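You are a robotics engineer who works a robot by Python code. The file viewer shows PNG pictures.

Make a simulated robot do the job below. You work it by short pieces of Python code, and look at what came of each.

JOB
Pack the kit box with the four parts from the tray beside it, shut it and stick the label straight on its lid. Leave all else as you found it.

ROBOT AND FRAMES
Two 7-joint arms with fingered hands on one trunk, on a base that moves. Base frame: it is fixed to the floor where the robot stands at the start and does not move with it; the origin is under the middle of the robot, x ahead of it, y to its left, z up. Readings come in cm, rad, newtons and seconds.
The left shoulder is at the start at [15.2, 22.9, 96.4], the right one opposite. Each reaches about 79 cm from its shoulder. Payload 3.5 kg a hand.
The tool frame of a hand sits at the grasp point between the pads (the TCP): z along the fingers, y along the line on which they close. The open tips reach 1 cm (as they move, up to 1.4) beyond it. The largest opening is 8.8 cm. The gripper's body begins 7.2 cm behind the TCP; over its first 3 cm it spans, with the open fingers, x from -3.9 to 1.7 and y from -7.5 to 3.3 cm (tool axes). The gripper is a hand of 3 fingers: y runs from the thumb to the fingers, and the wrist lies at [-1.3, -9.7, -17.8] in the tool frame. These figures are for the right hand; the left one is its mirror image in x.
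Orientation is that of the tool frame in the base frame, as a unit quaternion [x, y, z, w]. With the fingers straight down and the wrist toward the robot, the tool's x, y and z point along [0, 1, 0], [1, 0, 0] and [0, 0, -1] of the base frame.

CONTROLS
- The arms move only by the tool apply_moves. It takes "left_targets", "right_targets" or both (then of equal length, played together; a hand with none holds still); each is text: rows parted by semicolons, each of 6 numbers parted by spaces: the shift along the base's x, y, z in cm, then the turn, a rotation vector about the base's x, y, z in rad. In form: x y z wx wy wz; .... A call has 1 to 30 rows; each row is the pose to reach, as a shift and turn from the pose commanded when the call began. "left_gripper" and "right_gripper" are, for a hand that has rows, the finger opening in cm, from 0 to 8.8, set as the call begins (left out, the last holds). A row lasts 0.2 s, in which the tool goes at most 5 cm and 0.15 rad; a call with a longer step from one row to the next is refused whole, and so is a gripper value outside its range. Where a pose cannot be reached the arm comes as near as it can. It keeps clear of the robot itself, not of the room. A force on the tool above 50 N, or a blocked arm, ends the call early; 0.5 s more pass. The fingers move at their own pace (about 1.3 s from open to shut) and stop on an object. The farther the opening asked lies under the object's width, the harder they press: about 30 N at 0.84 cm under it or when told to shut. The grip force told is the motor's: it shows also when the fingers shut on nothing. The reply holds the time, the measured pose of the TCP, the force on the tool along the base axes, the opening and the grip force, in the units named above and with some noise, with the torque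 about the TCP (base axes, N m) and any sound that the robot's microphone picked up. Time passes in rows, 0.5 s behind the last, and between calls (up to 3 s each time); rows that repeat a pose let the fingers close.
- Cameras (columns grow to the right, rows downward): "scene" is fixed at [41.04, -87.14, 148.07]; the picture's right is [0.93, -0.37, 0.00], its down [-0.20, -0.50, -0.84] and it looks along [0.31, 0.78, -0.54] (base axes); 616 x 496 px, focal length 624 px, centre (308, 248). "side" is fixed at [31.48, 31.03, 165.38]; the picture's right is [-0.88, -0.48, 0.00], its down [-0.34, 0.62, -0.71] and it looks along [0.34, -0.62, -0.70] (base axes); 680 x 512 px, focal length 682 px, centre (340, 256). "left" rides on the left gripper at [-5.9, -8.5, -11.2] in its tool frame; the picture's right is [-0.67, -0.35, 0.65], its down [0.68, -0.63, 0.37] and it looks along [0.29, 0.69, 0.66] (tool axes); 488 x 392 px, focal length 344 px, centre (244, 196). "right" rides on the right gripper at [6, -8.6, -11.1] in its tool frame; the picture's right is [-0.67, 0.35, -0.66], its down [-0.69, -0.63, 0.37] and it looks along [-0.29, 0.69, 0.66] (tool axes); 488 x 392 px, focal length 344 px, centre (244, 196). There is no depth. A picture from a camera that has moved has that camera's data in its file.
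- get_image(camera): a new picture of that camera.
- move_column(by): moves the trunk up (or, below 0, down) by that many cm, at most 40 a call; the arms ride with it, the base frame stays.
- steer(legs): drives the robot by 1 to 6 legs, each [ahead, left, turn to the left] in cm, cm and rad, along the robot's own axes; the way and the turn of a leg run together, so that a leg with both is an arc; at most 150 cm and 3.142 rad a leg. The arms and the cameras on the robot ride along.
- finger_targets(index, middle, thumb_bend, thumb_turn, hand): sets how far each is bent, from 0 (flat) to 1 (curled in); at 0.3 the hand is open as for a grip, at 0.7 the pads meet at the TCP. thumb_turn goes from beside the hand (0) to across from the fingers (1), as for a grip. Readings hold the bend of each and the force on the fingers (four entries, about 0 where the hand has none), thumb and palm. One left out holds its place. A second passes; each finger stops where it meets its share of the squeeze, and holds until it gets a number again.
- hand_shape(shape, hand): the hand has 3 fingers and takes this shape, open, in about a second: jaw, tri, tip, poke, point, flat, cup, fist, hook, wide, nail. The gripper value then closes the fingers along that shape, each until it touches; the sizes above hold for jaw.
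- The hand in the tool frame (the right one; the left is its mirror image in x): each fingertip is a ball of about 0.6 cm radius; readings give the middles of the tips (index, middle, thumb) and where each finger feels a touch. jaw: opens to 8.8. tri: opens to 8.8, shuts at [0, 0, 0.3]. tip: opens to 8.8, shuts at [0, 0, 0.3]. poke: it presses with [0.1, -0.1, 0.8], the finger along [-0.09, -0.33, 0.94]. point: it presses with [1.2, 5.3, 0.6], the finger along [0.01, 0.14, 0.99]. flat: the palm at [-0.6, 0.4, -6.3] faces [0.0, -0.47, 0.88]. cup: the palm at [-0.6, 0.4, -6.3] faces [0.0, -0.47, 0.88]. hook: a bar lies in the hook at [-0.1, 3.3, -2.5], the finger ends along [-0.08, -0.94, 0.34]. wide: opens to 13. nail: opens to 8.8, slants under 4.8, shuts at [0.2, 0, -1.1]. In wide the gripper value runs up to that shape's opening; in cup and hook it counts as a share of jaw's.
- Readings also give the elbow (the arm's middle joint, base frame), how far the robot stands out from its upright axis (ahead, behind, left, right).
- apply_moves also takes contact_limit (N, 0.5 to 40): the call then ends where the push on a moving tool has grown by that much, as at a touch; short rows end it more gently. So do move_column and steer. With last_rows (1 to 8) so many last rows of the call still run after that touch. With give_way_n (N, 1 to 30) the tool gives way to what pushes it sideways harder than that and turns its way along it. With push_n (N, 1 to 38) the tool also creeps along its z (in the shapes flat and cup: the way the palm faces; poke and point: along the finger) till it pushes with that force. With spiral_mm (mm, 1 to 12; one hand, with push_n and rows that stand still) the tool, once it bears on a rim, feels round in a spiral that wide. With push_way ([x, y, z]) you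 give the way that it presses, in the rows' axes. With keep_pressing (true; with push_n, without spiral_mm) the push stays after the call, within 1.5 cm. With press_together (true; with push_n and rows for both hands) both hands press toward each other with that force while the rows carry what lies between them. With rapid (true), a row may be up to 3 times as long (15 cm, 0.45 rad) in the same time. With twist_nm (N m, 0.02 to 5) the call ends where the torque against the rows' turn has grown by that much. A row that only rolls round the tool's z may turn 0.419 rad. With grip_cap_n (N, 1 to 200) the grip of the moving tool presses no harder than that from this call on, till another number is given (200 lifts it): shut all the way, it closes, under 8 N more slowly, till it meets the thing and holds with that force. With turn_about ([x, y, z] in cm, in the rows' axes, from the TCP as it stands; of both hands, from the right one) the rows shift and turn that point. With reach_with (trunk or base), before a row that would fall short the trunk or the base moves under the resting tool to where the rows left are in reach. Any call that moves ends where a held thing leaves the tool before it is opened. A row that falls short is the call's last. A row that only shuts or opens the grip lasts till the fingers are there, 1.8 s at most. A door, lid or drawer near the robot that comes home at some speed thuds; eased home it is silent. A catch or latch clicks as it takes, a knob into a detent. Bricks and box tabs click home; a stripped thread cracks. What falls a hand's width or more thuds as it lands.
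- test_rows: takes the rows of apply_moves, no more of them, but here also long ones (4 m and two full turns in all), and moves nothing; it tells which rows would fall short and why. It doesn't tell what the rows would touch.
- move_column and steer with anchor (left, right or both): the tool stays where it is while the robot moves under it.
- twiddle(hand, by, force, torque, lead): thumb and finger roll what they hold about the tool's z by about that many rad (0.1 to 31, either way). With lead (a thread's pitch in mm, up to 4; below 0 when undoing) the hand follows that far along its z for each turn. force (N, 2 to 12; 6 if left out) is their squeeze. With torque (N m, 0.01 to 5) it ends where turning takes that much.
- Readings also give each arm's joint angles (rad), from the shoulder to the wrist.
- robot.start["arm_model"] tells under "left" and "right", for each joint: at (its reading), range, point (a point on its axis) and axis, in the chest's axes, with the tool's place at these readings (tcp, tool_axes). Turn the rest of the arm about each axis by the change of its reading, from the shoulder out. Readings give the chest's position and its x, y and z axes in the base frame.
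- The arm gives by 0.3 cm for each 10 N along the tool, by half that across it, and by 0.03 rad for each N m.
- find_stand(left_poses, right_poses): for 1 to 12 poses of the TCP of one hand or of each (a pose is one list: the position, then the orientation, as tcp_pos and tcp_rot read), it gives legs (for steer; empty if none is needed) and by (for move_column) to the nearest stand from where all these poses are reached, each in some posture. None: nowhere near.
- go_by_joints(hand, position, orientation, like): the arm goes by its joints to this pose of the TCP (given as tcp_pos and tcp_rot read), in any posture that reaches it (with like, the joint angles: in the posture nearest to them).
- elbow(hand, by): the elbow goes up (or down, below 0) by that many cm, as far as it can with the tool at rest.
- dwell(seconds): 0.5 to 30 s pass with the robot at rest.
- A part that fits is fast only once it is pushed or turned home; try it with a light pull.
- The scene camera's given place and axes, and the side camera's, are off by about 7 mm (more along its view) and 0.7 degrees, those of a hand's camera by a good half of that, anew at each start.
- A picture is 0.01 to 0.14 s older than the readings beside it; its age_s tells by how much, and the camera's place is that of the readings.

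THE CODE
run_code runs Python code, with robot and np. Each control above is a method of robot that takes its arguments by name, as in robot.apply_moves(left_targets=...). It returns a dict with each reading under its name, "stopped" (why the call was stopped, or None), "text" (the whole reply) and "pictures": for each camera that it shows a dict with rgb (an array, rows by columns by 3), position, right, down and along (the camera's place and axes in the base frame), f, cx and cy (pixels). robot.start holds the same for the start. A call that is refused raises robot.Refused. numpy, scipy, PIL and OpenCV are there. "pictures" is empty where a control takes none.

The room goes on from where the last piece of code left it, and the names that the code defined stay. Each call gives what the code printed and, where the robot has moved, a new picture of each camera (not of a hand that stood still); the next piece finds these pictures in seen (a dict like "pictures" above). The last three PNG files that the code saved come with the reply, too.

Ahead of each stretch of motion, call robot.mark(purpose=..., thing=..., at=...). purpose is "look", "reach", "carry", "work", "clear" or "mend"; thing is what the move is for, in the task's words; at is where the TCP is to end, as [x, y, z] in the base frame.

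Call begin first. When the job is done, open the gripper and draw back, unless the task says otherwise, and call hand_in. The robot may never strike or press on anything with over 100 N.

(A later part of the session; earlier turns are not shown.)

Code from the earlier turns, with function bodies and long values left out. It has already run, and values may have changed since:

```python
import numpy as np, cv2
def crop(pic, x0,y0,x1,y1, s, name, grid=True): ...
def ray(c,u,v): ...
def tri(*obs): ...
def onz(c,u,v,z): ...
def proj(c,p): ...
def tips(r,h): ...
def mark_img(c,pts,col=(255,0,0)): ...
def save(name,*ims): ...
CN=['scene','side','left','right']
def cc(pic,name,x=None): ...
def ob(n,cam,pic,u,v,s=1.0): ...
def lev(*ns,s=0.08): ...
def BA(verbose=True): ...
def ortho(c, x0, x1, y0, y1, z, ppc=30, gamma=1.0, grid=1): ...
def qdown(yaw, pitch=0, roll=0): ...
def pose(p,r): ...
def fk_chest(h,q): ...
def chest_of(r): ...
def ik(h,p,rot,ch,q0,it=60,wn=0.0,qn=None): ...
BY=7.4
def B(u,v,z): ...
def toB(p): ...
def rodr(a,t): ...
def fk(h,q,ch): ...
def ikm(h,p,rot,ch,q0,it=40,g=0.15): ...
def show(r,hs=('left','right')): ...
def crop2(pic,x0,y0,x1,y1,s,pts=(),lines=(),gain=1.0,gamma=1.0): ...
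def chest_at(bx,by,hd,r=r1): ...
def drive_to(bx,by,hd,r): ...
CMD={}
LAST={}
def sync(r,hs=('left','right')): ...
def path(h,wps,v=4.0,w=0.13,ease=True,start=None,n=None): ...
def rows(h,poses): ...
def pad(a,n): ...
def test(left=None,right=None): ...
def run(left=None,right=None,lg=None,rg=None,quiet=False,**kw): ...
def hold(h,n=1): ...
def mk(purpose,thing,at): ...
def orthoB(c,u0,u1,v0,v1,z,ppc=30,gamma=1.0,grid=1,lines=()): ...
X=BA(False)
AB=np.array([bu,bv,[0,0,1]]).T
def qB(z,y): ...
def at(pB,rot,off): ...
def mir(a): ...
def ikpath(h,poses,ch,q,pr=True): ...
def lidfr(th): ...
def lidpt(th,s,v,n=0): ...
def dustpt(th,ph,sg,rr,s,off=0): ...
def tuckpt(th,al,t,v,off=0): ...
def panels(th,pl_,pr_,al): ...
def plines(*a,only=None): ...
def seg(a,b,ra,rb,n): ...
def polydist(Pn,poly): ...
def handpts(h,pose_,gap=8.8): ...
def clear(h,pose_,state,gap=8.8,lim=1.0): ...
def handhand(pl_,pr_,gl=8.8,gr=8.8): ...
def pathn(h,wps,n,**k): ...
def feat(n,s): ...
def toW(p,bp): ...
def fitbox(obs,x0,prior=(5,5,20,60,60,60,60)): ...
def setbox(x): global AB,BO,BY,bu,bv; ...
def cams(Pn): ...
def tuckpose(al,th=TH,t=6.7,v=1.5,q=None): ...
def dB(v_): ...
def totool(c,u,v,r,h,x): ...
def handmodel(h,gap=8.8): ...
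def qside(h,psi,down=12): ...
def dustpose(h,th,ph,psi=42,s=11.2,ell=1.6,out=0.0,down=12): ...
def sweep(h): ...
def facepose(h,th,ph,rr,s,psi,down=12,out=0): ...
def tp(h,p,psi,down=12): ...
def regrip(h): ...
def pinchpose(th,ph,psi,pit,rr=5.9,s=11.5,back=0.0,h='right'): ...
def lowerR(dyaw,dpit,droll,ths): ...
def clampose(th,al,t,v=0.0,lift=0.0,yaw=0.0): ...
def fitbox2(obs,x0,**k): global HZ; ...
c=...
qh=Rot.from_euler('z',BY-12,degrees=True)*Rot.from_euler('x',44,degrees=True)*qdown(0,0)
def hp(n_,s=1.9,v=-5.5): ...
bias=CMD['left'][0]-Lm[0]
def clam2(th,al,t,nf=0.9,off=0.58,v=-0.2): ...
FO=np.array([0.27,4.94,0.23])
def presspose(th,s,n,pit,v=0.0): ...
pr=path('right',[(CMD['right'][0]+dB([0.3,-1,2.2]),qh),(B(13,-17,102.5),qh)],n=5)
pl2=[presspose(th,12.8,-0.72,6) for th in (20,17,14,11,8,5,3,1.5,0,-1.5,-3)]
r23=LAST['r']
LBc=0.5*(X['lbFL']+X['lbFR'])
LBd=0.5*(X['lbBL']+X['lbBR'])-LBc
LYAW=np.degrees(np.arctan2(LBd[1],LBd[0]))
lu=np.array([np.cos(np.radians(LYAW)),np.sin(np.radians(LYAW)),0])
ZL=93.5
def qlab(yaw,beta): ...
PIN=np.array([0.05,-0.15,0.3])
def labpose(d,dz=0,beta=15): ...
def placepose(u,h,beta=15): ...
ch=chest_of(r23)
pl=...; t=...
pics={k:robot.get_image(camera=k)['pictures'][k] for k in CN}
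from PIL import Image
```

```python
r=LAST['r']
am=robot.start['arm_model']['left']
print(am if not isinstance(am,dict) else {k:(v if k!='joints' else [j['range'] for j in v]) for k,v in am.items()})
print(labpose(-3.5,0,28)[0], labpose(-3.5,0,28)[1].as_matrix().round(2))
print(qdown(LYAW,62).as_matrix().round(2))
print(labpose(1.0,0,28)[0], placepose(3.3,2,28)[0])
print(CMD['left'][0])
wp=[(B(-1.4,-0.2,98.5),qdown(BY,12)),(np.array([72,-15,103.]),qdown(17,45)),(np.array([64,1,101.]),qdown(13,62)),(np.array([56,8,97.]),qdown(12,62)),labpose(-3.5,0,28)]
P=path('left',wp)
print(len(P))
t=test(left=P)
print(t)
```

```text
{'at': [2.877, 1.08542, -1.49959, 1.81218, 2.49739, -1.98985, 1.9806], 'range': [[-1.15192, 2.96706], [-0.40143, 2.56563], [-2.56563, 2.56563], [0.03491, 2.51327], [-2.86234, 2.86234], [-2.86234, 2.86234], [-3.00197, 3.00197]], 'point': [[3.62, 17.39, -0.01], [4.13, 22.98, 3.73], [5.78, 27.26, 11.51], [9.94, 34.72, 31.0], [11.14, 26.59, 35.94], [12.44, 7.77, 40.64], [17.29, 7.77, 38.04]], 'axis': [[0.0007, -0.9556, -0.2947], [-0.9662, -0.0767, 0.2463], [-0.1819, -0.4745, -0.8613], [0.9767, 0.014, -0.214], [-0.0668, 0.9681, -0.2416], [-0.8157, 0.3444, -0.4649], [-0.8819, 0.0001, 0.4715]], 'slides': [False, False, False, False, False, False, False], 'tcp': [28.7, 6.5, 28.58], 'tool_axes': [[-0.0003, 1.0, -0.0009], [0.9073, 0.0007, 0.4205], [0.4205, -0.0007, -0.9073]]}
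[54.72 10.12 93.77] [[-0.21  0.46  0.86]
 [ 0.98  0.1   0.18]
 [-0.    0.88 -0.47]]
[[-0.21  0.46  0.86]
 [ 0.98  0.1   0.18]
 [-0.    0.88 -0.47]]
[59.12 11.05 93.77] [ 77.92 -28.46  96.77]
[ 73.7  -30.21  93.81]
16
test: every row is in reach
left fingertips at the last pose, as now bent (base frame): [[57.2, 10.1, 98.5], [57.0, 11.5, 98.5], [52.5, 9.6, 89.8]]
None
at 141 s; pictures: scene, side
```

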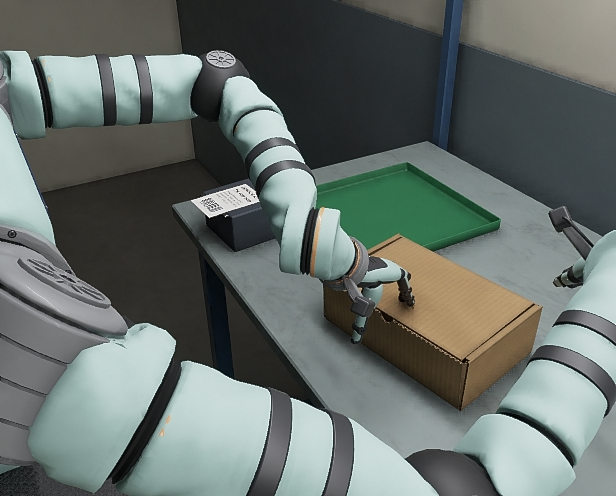

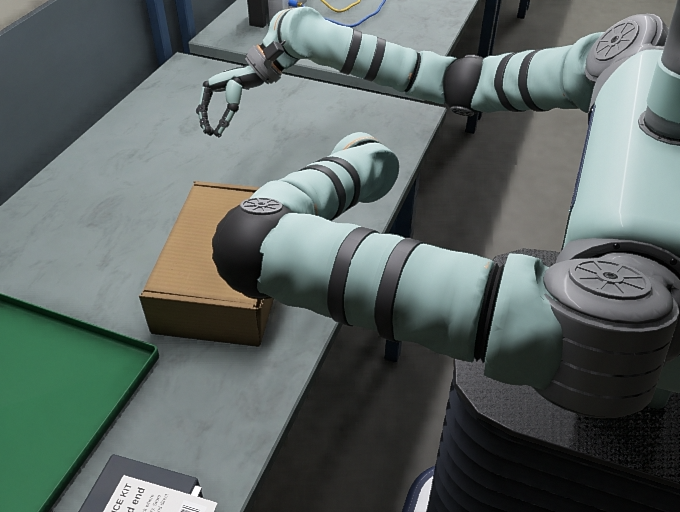

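```python
wp=[(B(-1.4,-0.2,98.5),qdown(BY,12)),(np.array([72,-15,103.]),qdown(17,45)),(np.array([64,1,101.]),qdown(13,62)),(np.array([55.5,8,97.]),qdown(12,62)),labpose(-4.0,0,28),labpose(1.2,0,28),labpose(-2,3,28),labpose(-4,8,28),(np.array([66,-10,104.]),qlab(16,28)),placepose(3.3,7,28),placepose(3.3,1.5,28),placepose(-3,1.5,28)]
test(left=wp)
ch=chest_of(r)
q=np.array(r['left_joint angles'])
out=ikpath('left',[(str(i),)+tuple(w) for i,w in enumerate(wp)],ch,q)
```

```text
test: left hand would fall short: row 9 (row 9: joint 4 at its end (1 is at the shoulder); short by 15.7 cm and 0.052 rad; another posture of the arm reaches the last pose; with reach_with the robot looks for a place from which the rows are in reach)
left fingertips at the last pose, as now bent (base frame): [[74.5, -30.3, 101.0], [74.1, -29.0, 101.0], [69.9, -31.5, 92.3]]
   left 0 [ 1.6   0.34 -1.55  1.76  1.42 -2.08  2.74] err 0.0 (0.0) mg 0.26 (0.26) el [ -6.36  27.48 121.62] wr [-14.59   1.1  113.89]
   left 1 [ 1.02  0.74 -1.34  2.27  0.53 -2.38  2.51] err 0.0 (0.0) mg 0.25 (0.13) el [ -9.16  44.73 110.07] wr [-17.02  17.16 108.73]
   left 2 [ 0.58  1.34 -1.41  2.39 -0.44 -1.88  2.6 ] err 0.0 (0.0) mg 0.12 (0.09) el [-20.42  61.64 114.42] wr [-19.46  36.4  100.79]
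   left 3 [ 0.07  1.52 -1.19  2.31 -0.8  -1.78  2.87] err 0.0 (0.0) mg 0.13 (0.13) el [-28.61  65.93 117.39] wr [-24.88  46.29  96.79]
   left 4 [-0.12  1.45 -1.03  2.17 -0.94 -1.69  2.93] err 0.0 (0.0) mg 0.08 (0.08) el [-31.28  66.25 115.44] wr [-25.36  48.63  93.57]
   left 5 [-0.11  1.37 -0.85  2.09 -0.97 -1.45  2.81] err 0.0 (0.0) mg 0.19 (0.19) el [-31.16  65.66 113.23] wr [-20.22  47.85  93.57]
   left 6 [-0.34  1.42 -0.65  2.23 -0.99 -1.44  2.78] err 0.0 (0.0) mg 0.22 (0.22) el [-34.21  66.77 115.71] wr [-23.38  48.33  96.57]
   left 7 [-0.63  1.53 -0.36  2.4  -0.94 -1.46  2.77] err 0.0 (0.0) mg 0.11 (0.11) el [-35.89  67.49 120.46] wr [-25.36  48.63 101.57]
   left 8 [ 0.16  0.62 -0.82  2.4  -0.68 -1.49  1.67] err 0.0 (0.3) mg 0.11 (0.00) el [-28.46  51.14  96.08] wr [-21.65  24.35 103.79]
   left 9 [ 0.6  -0.01 -0.96  1.59 -0.73 -1.68  1.82] err 0.0 (0.0) mg 0.39 (0.27) el [-22.03  29.01  96.2 ] wr [-17.16   1.25 101.57]
   left 10 [ 0.59  0.01 -1.03  1.44 -0.75 -1.71  2.02] err 0.0 (0.0) mg 0.41 (0.41) el [-22.25  29.49  95.94] wr [-17.16   1.25  96.07]
   left 11 [ 0.53 -0.   -1.17  1.56 -0.7  -1.9   2.05] err 0.0 (0.0) mg 0.40 (0.40) el [-24.2   29.91  94.87] wr [-23.46   1.25  96.07]
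at 141 s; pictures: scene, side
```

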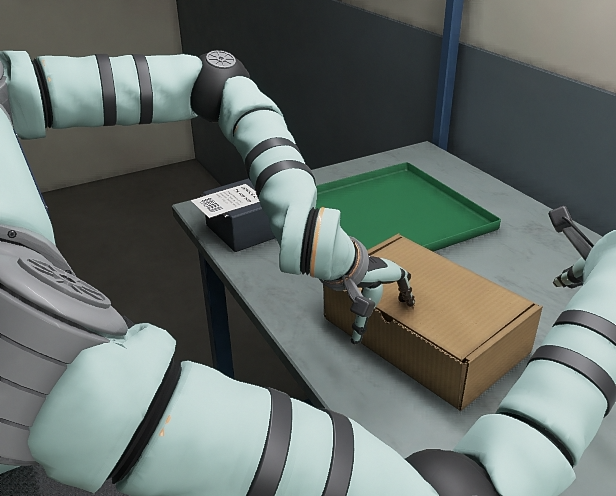

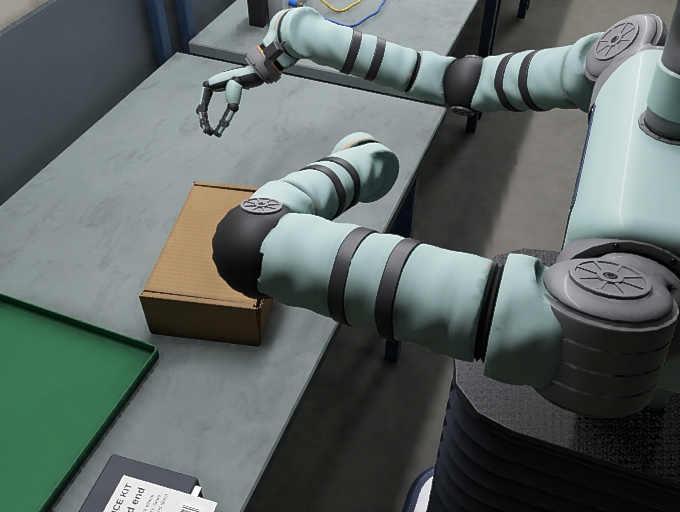

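```python
wp0=[(B(-1.4,-0.2,98.5),qdown(BY,12)),(np.array([72,-15,103.]),qdown(17,45)),(np.array([64,1,101.]),qdown(13,62)),(np.array([55.5,8,97.]),qdown(12,62)),labpose(-4.0,0,28),labpose(1.2,0,28)]
for carry in ([labpose(-0.5,4,28),labpose(2,9,28),(np.array([70,4,104.]),qlab(14,28)),(np.array([77,-12,104.]),qlab(17,28)),placepose(3.3,7,28),placepose(3.3,1.5,28),placepose(-3,1.5,28)],
              [labpose(-3,2,28),labpose(-7,4,28),labpose(-3,9,28),(np.array([68,8,104.]),qlab(14,28)),(np.array([77,-10,104.]),qlab(17,28)),placepose(3.3,7,28),placepose(3.3,1.5,28),placepose(-3,1.5,28)]):
    wp=wp0+carry
    test(left=wp)
    out=ikpath('left',[(str(i),)+tuple(w) for i,w in enumerate(wp)],ch,q)
```

```text
test: every row is in reach
left fingertips at the last pose, as now bent (base frame): [[74.5, -30.3, 101.0], [74.1, -29.0, 101.0], [69.9, -31.5, 92.3]]
   left 0 [ 1.6   0.34 -1.55  1.76  1.42 -2.08  2.74] err 0.0 (0.0) mg 0.26 (0.26) el [ -6.36  27.48 121.62] wr [-14.59   1.1  113.89]
   left 1 [ 1.02  0.74 -1.34  2.27  0.53 -2.38  2.51] err 0.0 (0.0) mg 0.25 (0.13) el [ -9.16  44.73 110.07] wr [-17.02  17.16 108.73]
   left 2 [ 0.58  1.34 -1.41  2.39 -0.44 -1.88  2.6 ] err 0.0 (0.0) mg 0.12 (0.09) el [-20.42  61.64 114.42] wr [-19.46  36.4  100.79]
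   left 3 [ 0.07  1.52 -1.19  2.31 -0.8  -1.78  2.87] err 0.0 (0.0) mg 0.13 (0.13) el [-28.61  65.93 117.39] wr [-24.88  46.29  96.79]
   left 4 [-0.12  1.45 -1.03  2.17 -0.94 -1.69  2.93] err 0.0 (0.0) mg 0.08 (0.08) el [-31.28  66.25 115.44] wr [-25.36  48.63  93.57]
   left 5 [-0.11  1.37 -0.85  2.09 -0.97 -1.45  2.81] err 0.0 (0.0) mg 0.19 (0.19) el [-31.16  65.66 113.23] wr [-20.22  47.85  93.57]
   left 6 [-0.31  1.44 -0.63  2.24 -0.95 -1.41  2.75] err 0.0 (0.0) mg 0.25 (0.25) el [-33.41  66.74 116.11] wr [-21.9   48.11  97.57]
   left 7 [-0.4   1.49 -0.36  2.33 -0.83 -1.28  2.64] err 0.0 (0.0) mg 0.19 (0.19) el [-33.54  67.08 118.36] wr [-19.43  47.73 102.57]
   left 8 [ 0.13  1.1  -0.56  2.27 -0.55 -1.21  2.05] err 0.0 (0.0) mg 0.24 (0.18) el [-26.93  61.57 106.76] wr [-12.86  36.75 103.79]
   left 9 [ 0.48  0.51 -0.81  2.05 -0.53 -1.49  1.74] err 0.0 (0.0) mg 0.47 (0.27) el [-20.08  45.09  97.5 ] wr [-12.1   18.26 103.79]
   left 10 [ 0.64  0.02 -0.99  1.6  -0.67 -1.74  1.87] err 0.0 (0.0) mg 0.42 (0.42) el [-20.91  29.29  96.75] wr [-17.16   1.25 101.57]
   left 11 [ 0.62  0.02 -1.07  1.44 -0.69 -1.76  2.05] err 0.0 (0.0) mg 0.42 (0.42) el [-21.39  29.63  96.38] wr [-17.16   1.25  96.07]
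   left 12 [ 0.56  0.01 -1.19  1.56 -0.65 -1.94  2.08] err 0.0 (0.0) mg 0.41 (0.41) el [-23.5   29.93  95.19] wr [-23.46   1.25  96.07]
test: every row is in reach
left fingertips at the last pose, as now bent (base frame): [[74.5, -30.3, 101.0], [74.1, -29.0, 101.0], [69.9, -31.5, 92.3]]
   left 0 [ 1.6   0.34 -1.55  1.76  1.42 -2.08  2.74] err 0.0 (0.0) mg 0.26 (0.26) el [ -6.36  27.48 121.62] wr [-14.59   1.1  113.89]
   left 1 [ 1.02  0.74 -1.34  2.27  0.53 -2.38  2.51] err 0.0 (0.0) mg 0.25 (0.13) el [ -9.16  44.73 110.07] wr [-17.02  17.16 108.73]
   left 2 [ 0.58  1.34 -1.41  2.39 -0.44 -1.88  2.6 ] err 0.0 (0.0) mg 0.12 (0.09) el [-20.42  61.64 114.42] wr [-19.46  36.4  100.79]
   left 3 [ 0.07  1.52 -1.19  2.31 -0.8  -1.78  2.87] err 0.0 (0.0) mg 0.13 (0.13) el [-28.61  65.93 117.39] wr [-24.88  46.29  96.79]
   left 4 [-0.12  1.45 -1.03  2.17 -0.94 -1.69  2.93] err 0.0 (0.0) mg 0.08 (0.08) el [-31.28  66.25 115.44] wr [-25.36  48.63  93.57]
   left 5 [-0.11  1.37 -0.85  2.09 -0.97 -1.45  2.81] err 0.0 (0.0) mg 0.19 (0.19) el [-31.16  65.66 113.23] wr [-20.22  47.85  93.57]
   left 6 [-0.36  1.4  -0.67  2.21 -1.03 -1.46  2.8 ] err 0.0 (0.0) mg 0.20 (0.20) el [-34.81  66.71 115.12] wr [-24.37  48.48  95.57]
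   left 7 [-0.62  1.41 -0.5   2.32 -1.1  -1.48  2.81] err 0.0 (0.0) mg 0.19 (0.19) el [-38.18  67.28 117.44] wr [-28.33  49.08  97.57]
   left 8 [-0.71  1.4  -0.17  2.41 -0.99 -1.25  2.64] err 0.0 (0.0) mg 0.11 (0.11) el [-38.87  67.41 118.53] wr [-24.37  48.48 102.57]
   left 9 [-0.05  1.17 -0.4   2.27 -0.63 -1.08  2.13] err 0.0 (0.0) mg 0.25 (0.13) el [-30.37  63.74 108.7 ] wr [-13.32  41.2  103.79]
   left 10 [ 0.43  0.53 -0.74  2.06 -0.55 -1.4   1.7 ] err 0.0 (0.0) mg 0.45 (0.24) el [-21.19  46.28  97.22] wr [-11.4   20.13 103.79]
   left 11 [ 0.62  0.   -0.98  1.6  -0.7  -1.71  1.84] err 0.0 (0.0) mg 0.41 (0.41) el [-21.45  29.16  96.48] wr [-17.16   1.25 101.57]
   left 12 [ 0.61  0.01 -1.05  1.44 -0.72 -1.73  2.03] err 0.0 (0.0) mg 0.42 (0.42) el [-21.8   29.56  96.16] wr [-17.16   1.25  96.07]
   left 13 [ 0.54  0.   -1.18  1.56 -0.68 -1.92  2.06] err 0.0 (0.0) mg 0.40 (0.40) el [-23.84  29.92  95.03] wr [-23.46   1.25  96.07]
at 141 s; pictures: scene, side
```

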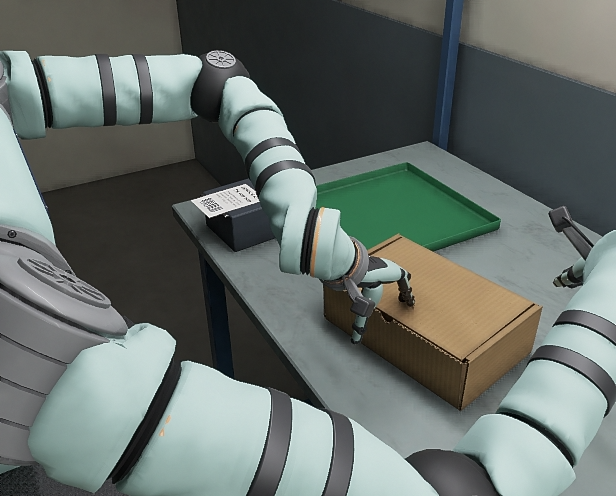

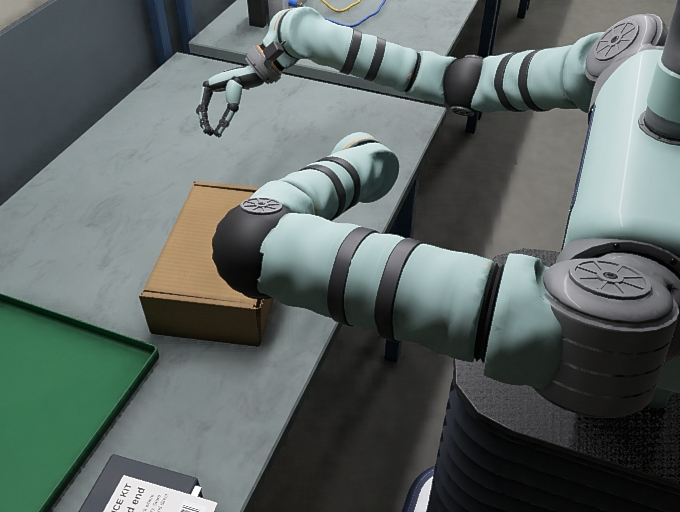

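```python
tgt=B(-1.4,1.0,99.0)
P=path('left',[(B(-1.43,-0.2,96.0),qdown(BY,7)),(tgt,qdown(BY,14))],v=2.5)
print(len(P))
mk('clear','kit box lid',tgt)
r=run(left=P)
```

```text
4
t 142.5 stopped: None
left [ 73.39 -29.11  99.57] B [-1.36  0.94 99.57] rot [0.567, 0.814, 0.101, 0.069] F [-0.3, -0.3, 0.7] gap 8.28 grip 0.1 
   q [ 1.68  0.38 -1.62  1.84  1.45 -2.07  2.83] el [59.47, -5.55, 124.4] ff [0.1, 0.1, 0.0, 0.1, 0.0, 0.0]
  > left joints allow a turn about the tool's z of: [1.571, -0.175]
at 142 s; pictures: scene, left, side
```

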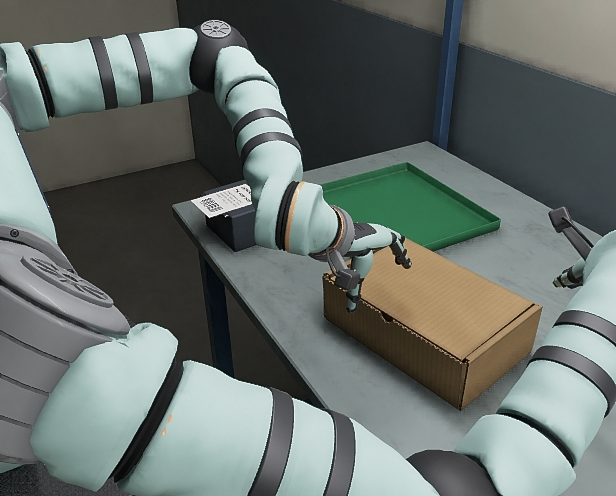

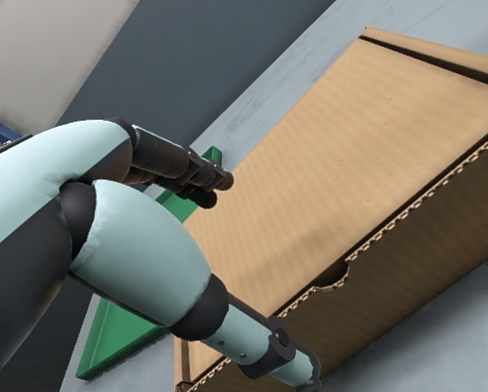

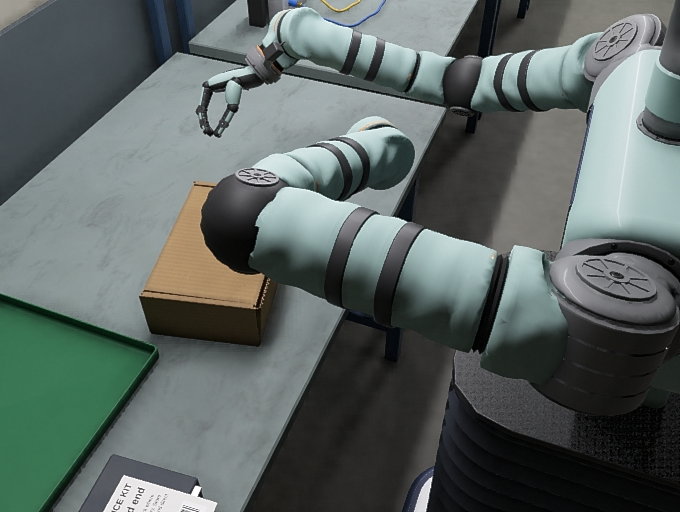

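```python
pics={k:robot.get_image(camera=k)['pictures'][k] for k in CN}
a=crop2(pics['scene'],310,220,560,420,4,gamma=0.8)
b=crop2(pics['side'],125,170,300,355,4,gamma=0.8)
save('b.png',a,b)
r=LAST['r']; ch=chest_of(r); q=np.array(r['left_joint angles'])
for be in (15,20,24):
    wp=[(np.array([72,-15,103.]),qdown(17,45)),(np.array([64,1,101.]),qdown(13,62)),(np.array([55.5,8,97.]),qdown(12,90-be-2)),labpose(-4.0,0,be)]
    P=path('left',wp)
    print(be,len(P))
    test(left=P+[labpose(-2,0,be),labpose(1.2,0,be),labpose(-0.5,4,be),labpose(2,9,be),(np.array([70,4,104.]),qlab(14,be)),(np.array([77,-12,104.]),qlab(17,be)),placepose(3.3,7,be),placepose(3.3,1.5,be),placepose(-3,1.5,be)])
```

```text
15 15
test: every row is in reach
left fingertips at the last pose, as now bent (base frame): [[73.5, -30.7, 101.4], [73.2, -29.2, 101.5], [70.8, -31.2, 91.8]]
20 15
test: every row is in reach
left fingertips at the last pose, as now bent (base frame): [[73.9, -30.6, 101.3], [73.6, -29.1, 101.3], [70.4, -31.3, 91.9]]
24 15
test: every row is in reach
left fingertips at the last pose, as now bent (base frame): [[74.2, -30.5, 101.2], [73.9, -29.0, 101.2], [70.1, -31.4, 92.1]]
at 142 s; pictures: scene, side, b.png
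```

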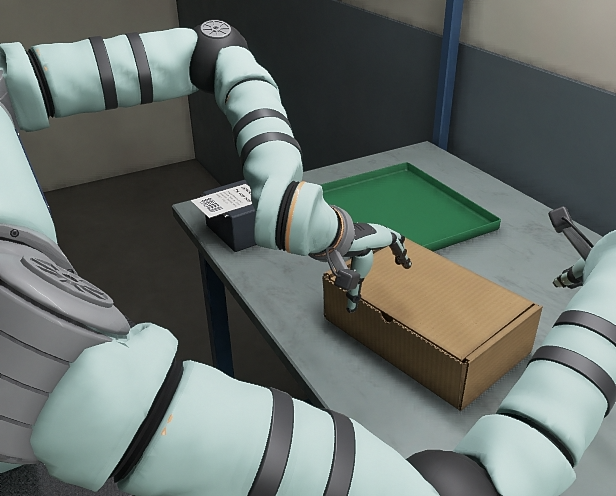

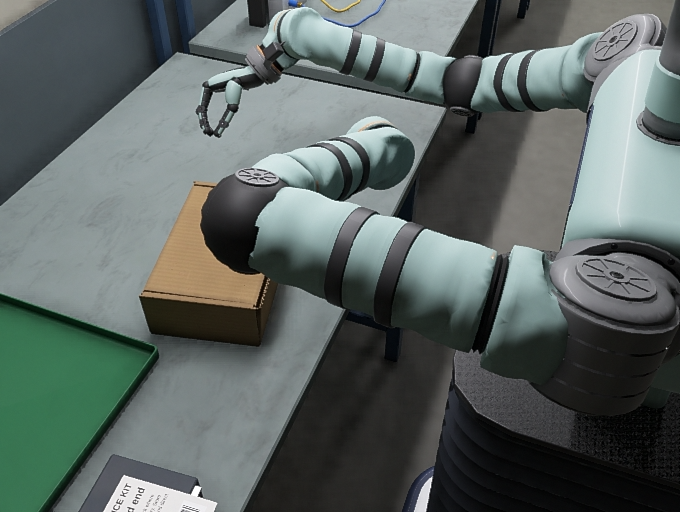

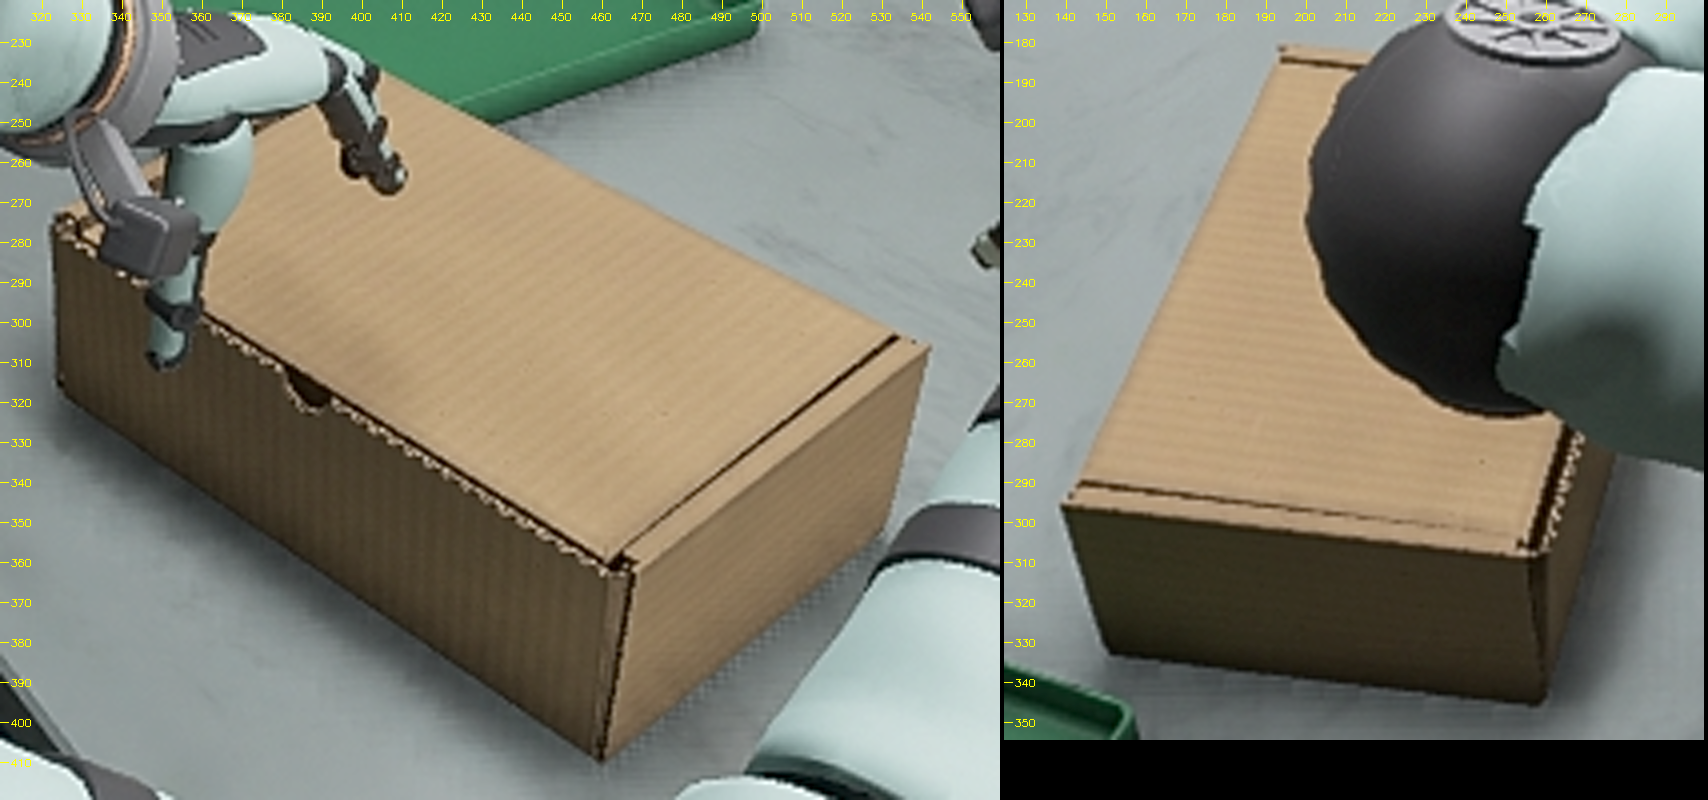

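```python
be=18
wp=[(np.array([72,-15,103.]),qdown(17,45)),(np.array([64,1,101.]),qdown(13,62)),(np.array([55.8,8,96.8]),qdown(12,90-be-2)),labpose(-3.5,-0.3,be)]
P=path('left',wp)
test(left=P)
mk('reach','label',labpose(1.2,0,be)[0])
r=run(left=P,lg=3.5)
print(tips(r,'left'))
```

```text
test: every row is in reach
left fingertips at the last pose, as now bent (base frame): [[56.4, 9.9, 98.6], [56.4, 11.4, 98.6], [53.2, 9.7, 89.1]]
t 146.4 stopped: None
left [54.66 10.08 94.07] B [-5.09 44.21 94.07] rot [0.508, 0.63, 0.457, 0.369] F [0.9, 0.9, -0.1] gap 3.51 grip 0.0 
   q [-0.13  1.33 -0.99  2.05 -1.05 -1.8   3.01] el [21.86, 20.47, 112.43] ff [0.0, 0.0, 0.0, 0.0, 0.1, 0.0]
  > left joints allow a turn about the tool's z of: [2.094, -2.094]
[[55.8   9.8  96.23]
 [55.52 11.21 96.16]
 [54.12  9.86 91.76]]
at 146 s; pictures: scene, left, side
```

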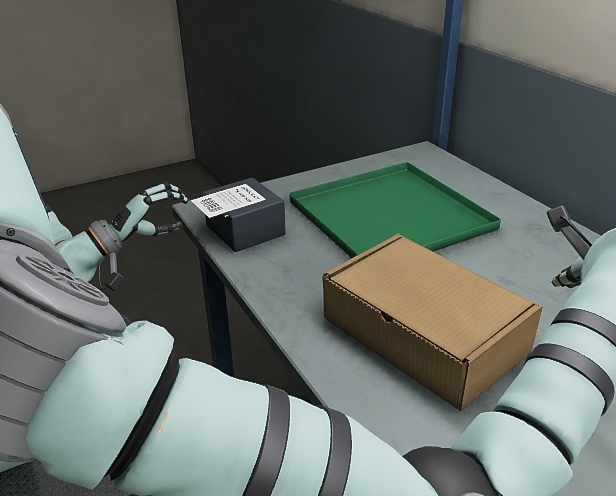

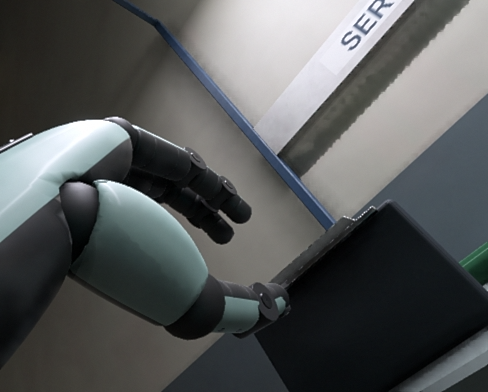

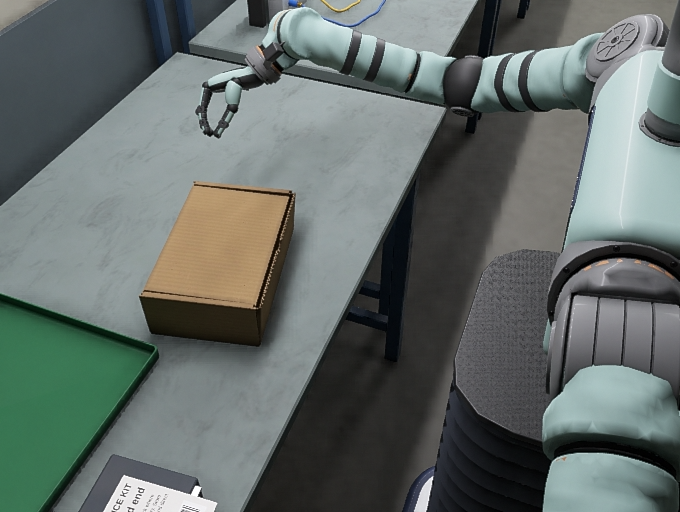

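```python
pics={k:robot.get_image(camera=k)['pictures'][k] for k in CN}
C=cams(pics)
LC=np.array([[57.52,14.67,93.7],[59.12,7.2,93.7],[70.26,9.64,93.7],[68.7,16.99,93.7]])
T=tips(r,'left')
def pp(c,Ps): return [tuple(proj(c,np.array(p))) for p in Ps]
a=crop2(pics['scene'],140,165,295,260,7,pts=pp(C['scene'],list(LC)+list(T)),gamma=0.8)
b=crop2(pics['left'],200,160,420,340,5,pts=pp(C['left'],list(LC)+list(T)),gamma=0.5)
c=crop2(pics['side'],80,445,240,512,7,pts=pp(C['side'],list(LC)[1:3]),gamma=0.8)
save('b.png',a); save('c.png',b); save('d.png',c)
print(pp(C['left'],LC))
```

```text
Traceback (most recent call last):
  File "code94", line 6, in <module>
    a=crop2(pics['scene'],140,165,295,260,7,pts=pp(C['scene'],list(LC)+list(T)),gamma=0.8)
  File "code10", line 13, in crop2
    for p in pts: cv2.drawMarker(c,f(p),(255,0,0),cv2.MARKER_CROSS,9,1)
                                   ~^^^
  File "code10", line 12, in <lambda>
    f=lambda p:(lambda u:(int(np.clip((u[0]-x0)*s,-9999,9999)),int(np.clip((u[1]-y0)*s,-9999,9999))))(proj(pic,p))
                                                                                                      ~~~~^^^^^^^
  File "code2", line 15, in proj
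    q=np.array(p,float)-c['position'];z=q@c['along']
      ~~~~~~~~~~~~~~~~~^~~~~~~~~~~~~~
ValueError: operands could not be broadcast together with shapes (2,) (3,)
at 146 s; pictures: none, as the robot has not moved
```

```python
a=crop2(C['scene'],140,165,295,260,7,pts=list(LC)+list(T),gamma=0.8)
b=crop2(C['left'],200,160,420,340,5,pts=list(LC)+list(T),gamma=0.5)
c=crop2(C['side'],80,445,240,512,7,pts=list(LC)[1:3],gamma=0.8)
save('b.png',a); save('c.png',b); save('d.png',c)
print(pp(C['left'],LC))
```

```text
[(np.float64(237.35920277070153), np.float64(303.9833301006881)), (np.float64(340.59437652635313), np.float64(211.689818738398)), (np.float64(381.5230305366829), np.float64(229.44504087586927)), (np.float64(310.87587891070064), np.float64(288.5844776964137))]
at 146 s; pictures: b.png, c.png, d.png
```

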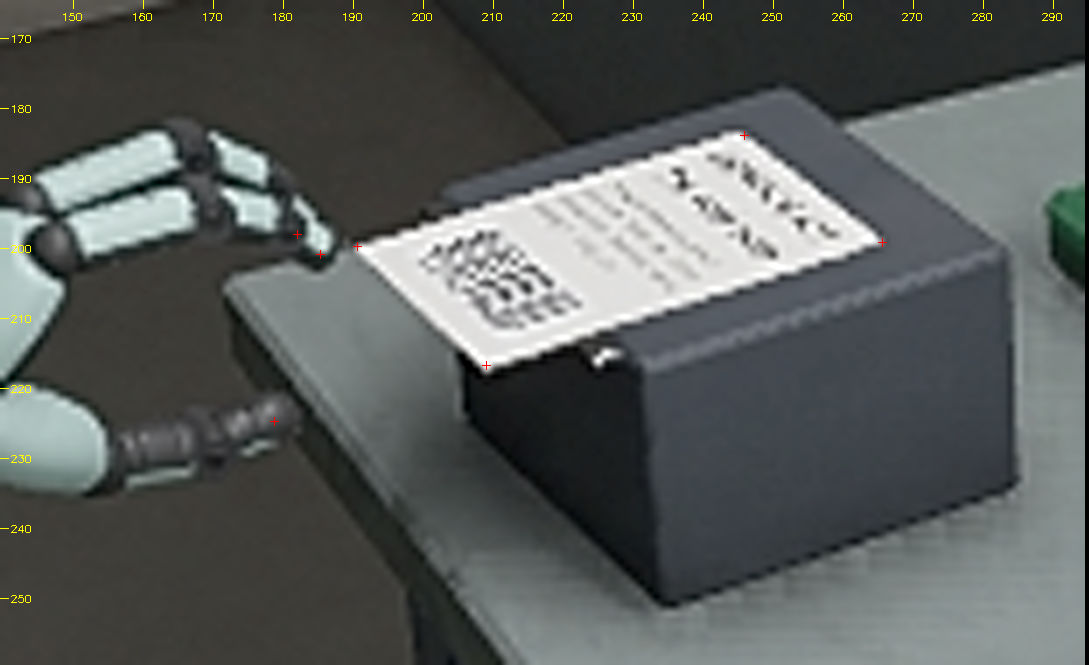

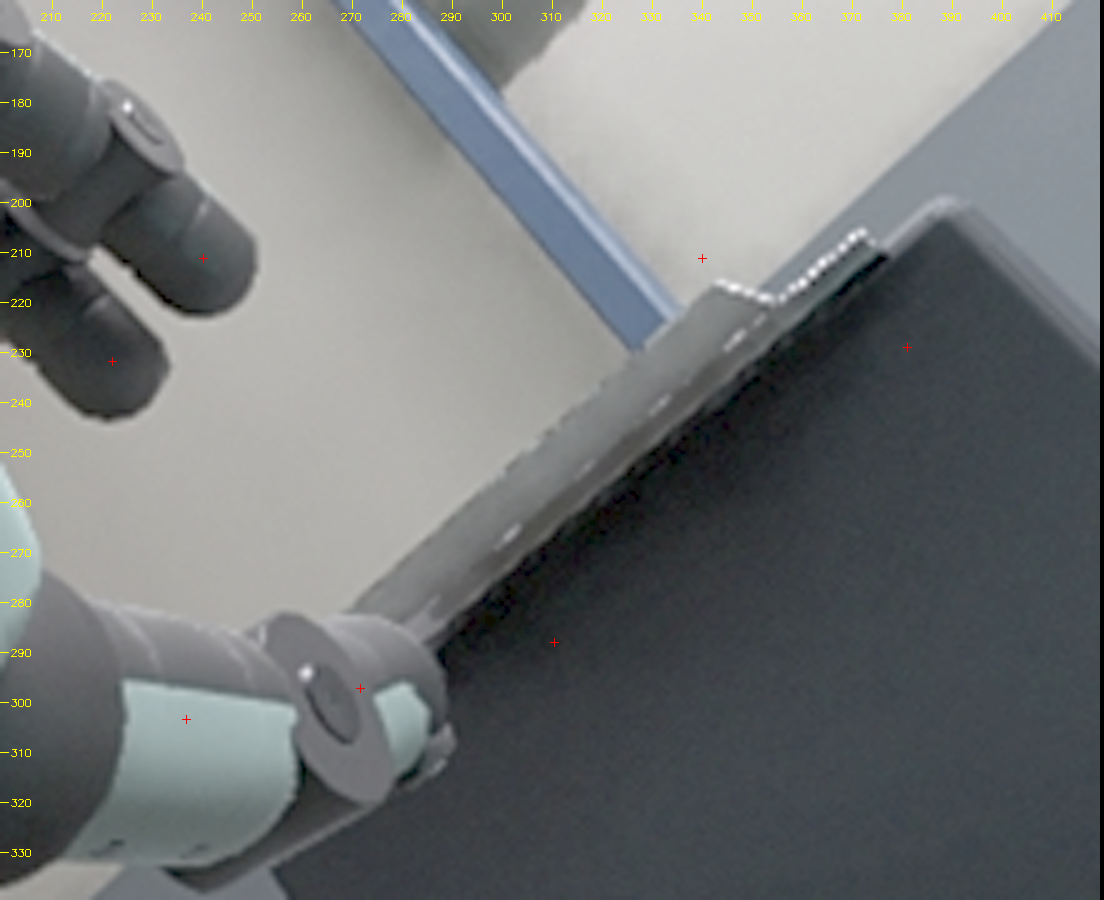

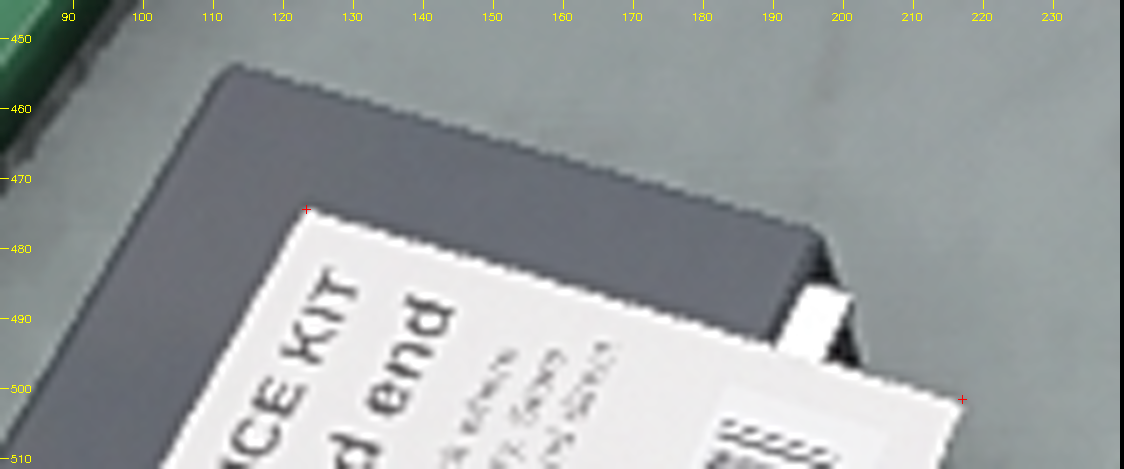

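```python
PB=dict(pics); CB=dict(C)
cor=[B(u,v,z) for u in (0,16.4) for v in (-12.8,12.8) for z in (86.5,94.67)]
a=crop2(C['scene'],310,220,560,420,6,pts=cor,gamma=0.8)
b=crop2(C['side'],125,170,310,355,6,pts=cor,gamma=0.8)
save('b.png',a); save('c.png',b)
```

```text
at 146 s; pictures: b.png, c.png
```

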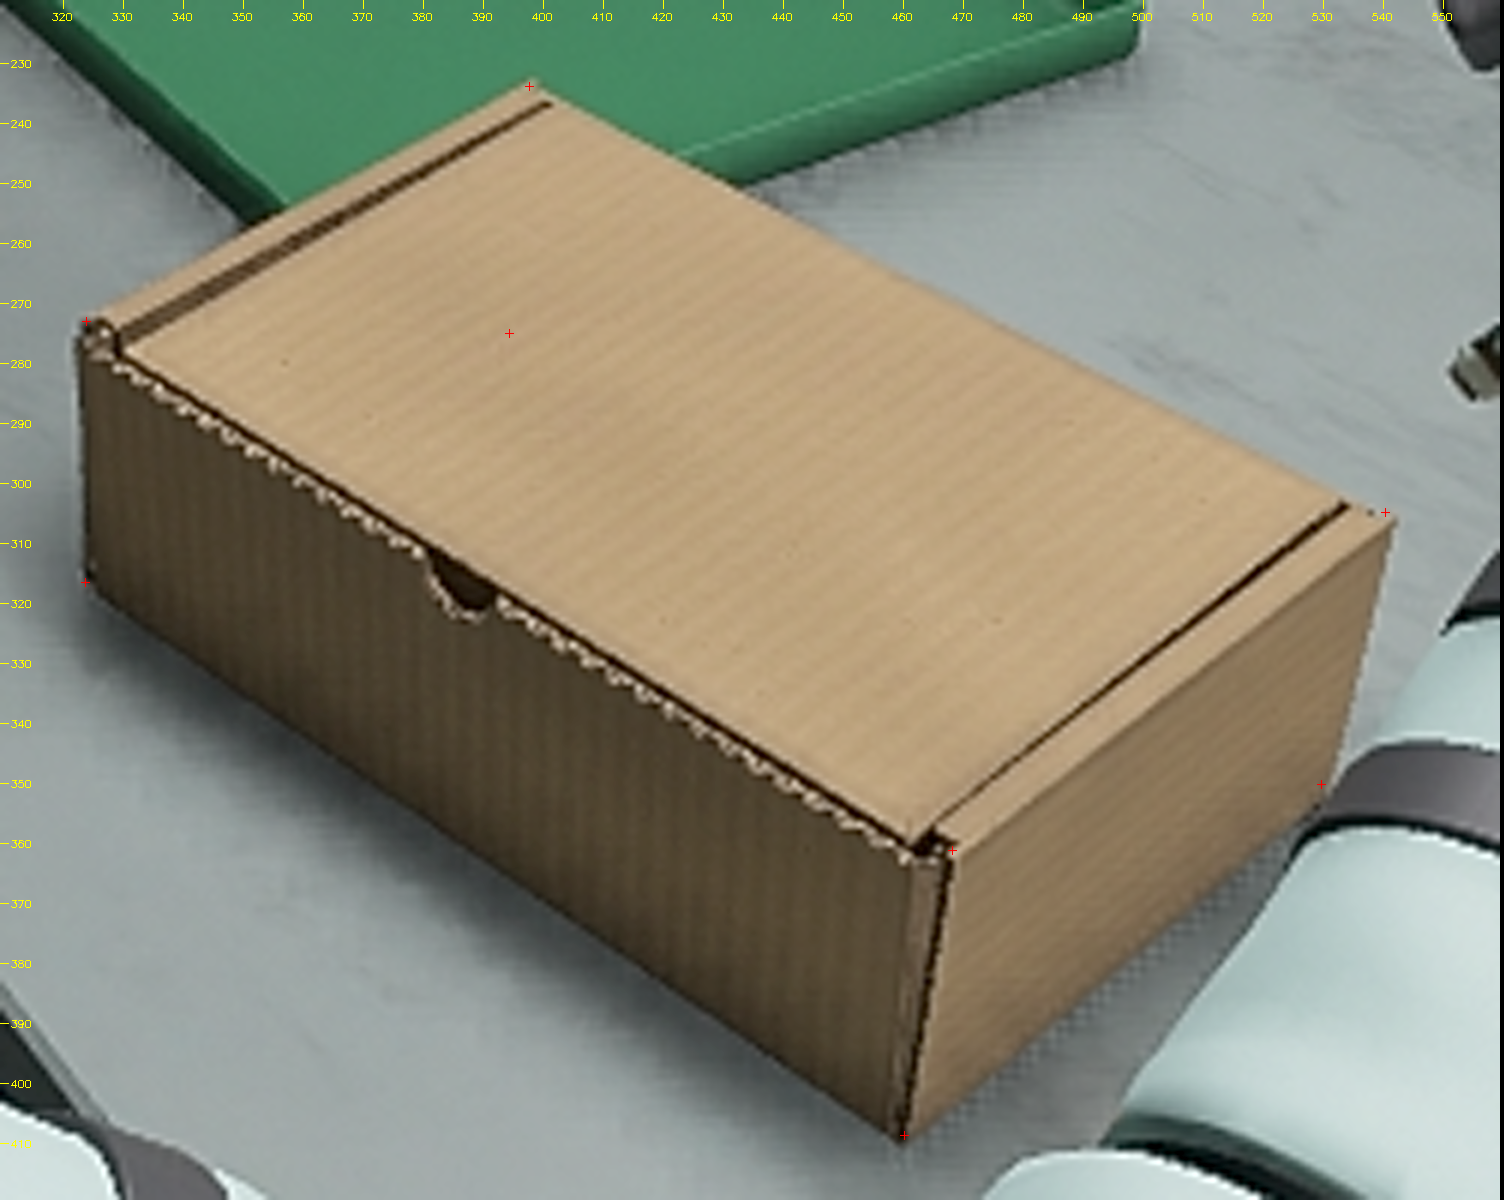

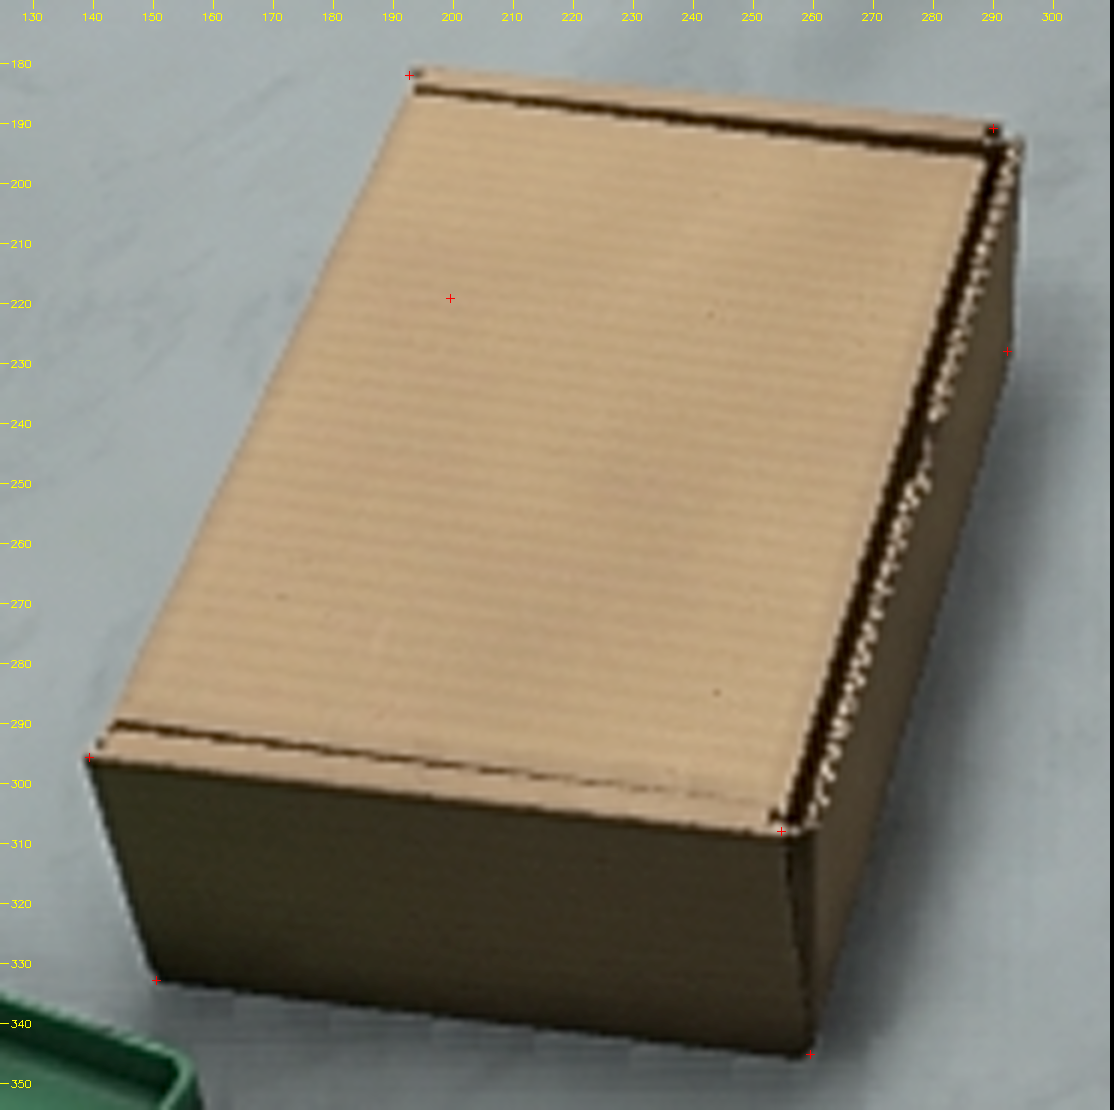

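```python
print(CMD['left'][0], r['left_tcp_pos'])
d=robot.dwell(seconds=0.5) if False else None
sync(r,('left',))
print(CMD['left'][0])
be=19
tg=labpose(1.25,0,be)
P=path('left',[tg],v=1.6)
print(len(P),tg[0])
test(left=P)
```

```text
[54.68 10.11 93.44] [54.66, 10.08, 94.07]
[54.66 10.08 94.07]
5 [59.33 11.09 93.74]
test: every row is in reach
left fingertips at the last pose, as now bent (base frame): [[60.5, 10.8, 95.8], [60.2, 12.3, 95.7], [58.8, 10.9, 91.3]]
at 146 s; pictures: scene, side
```

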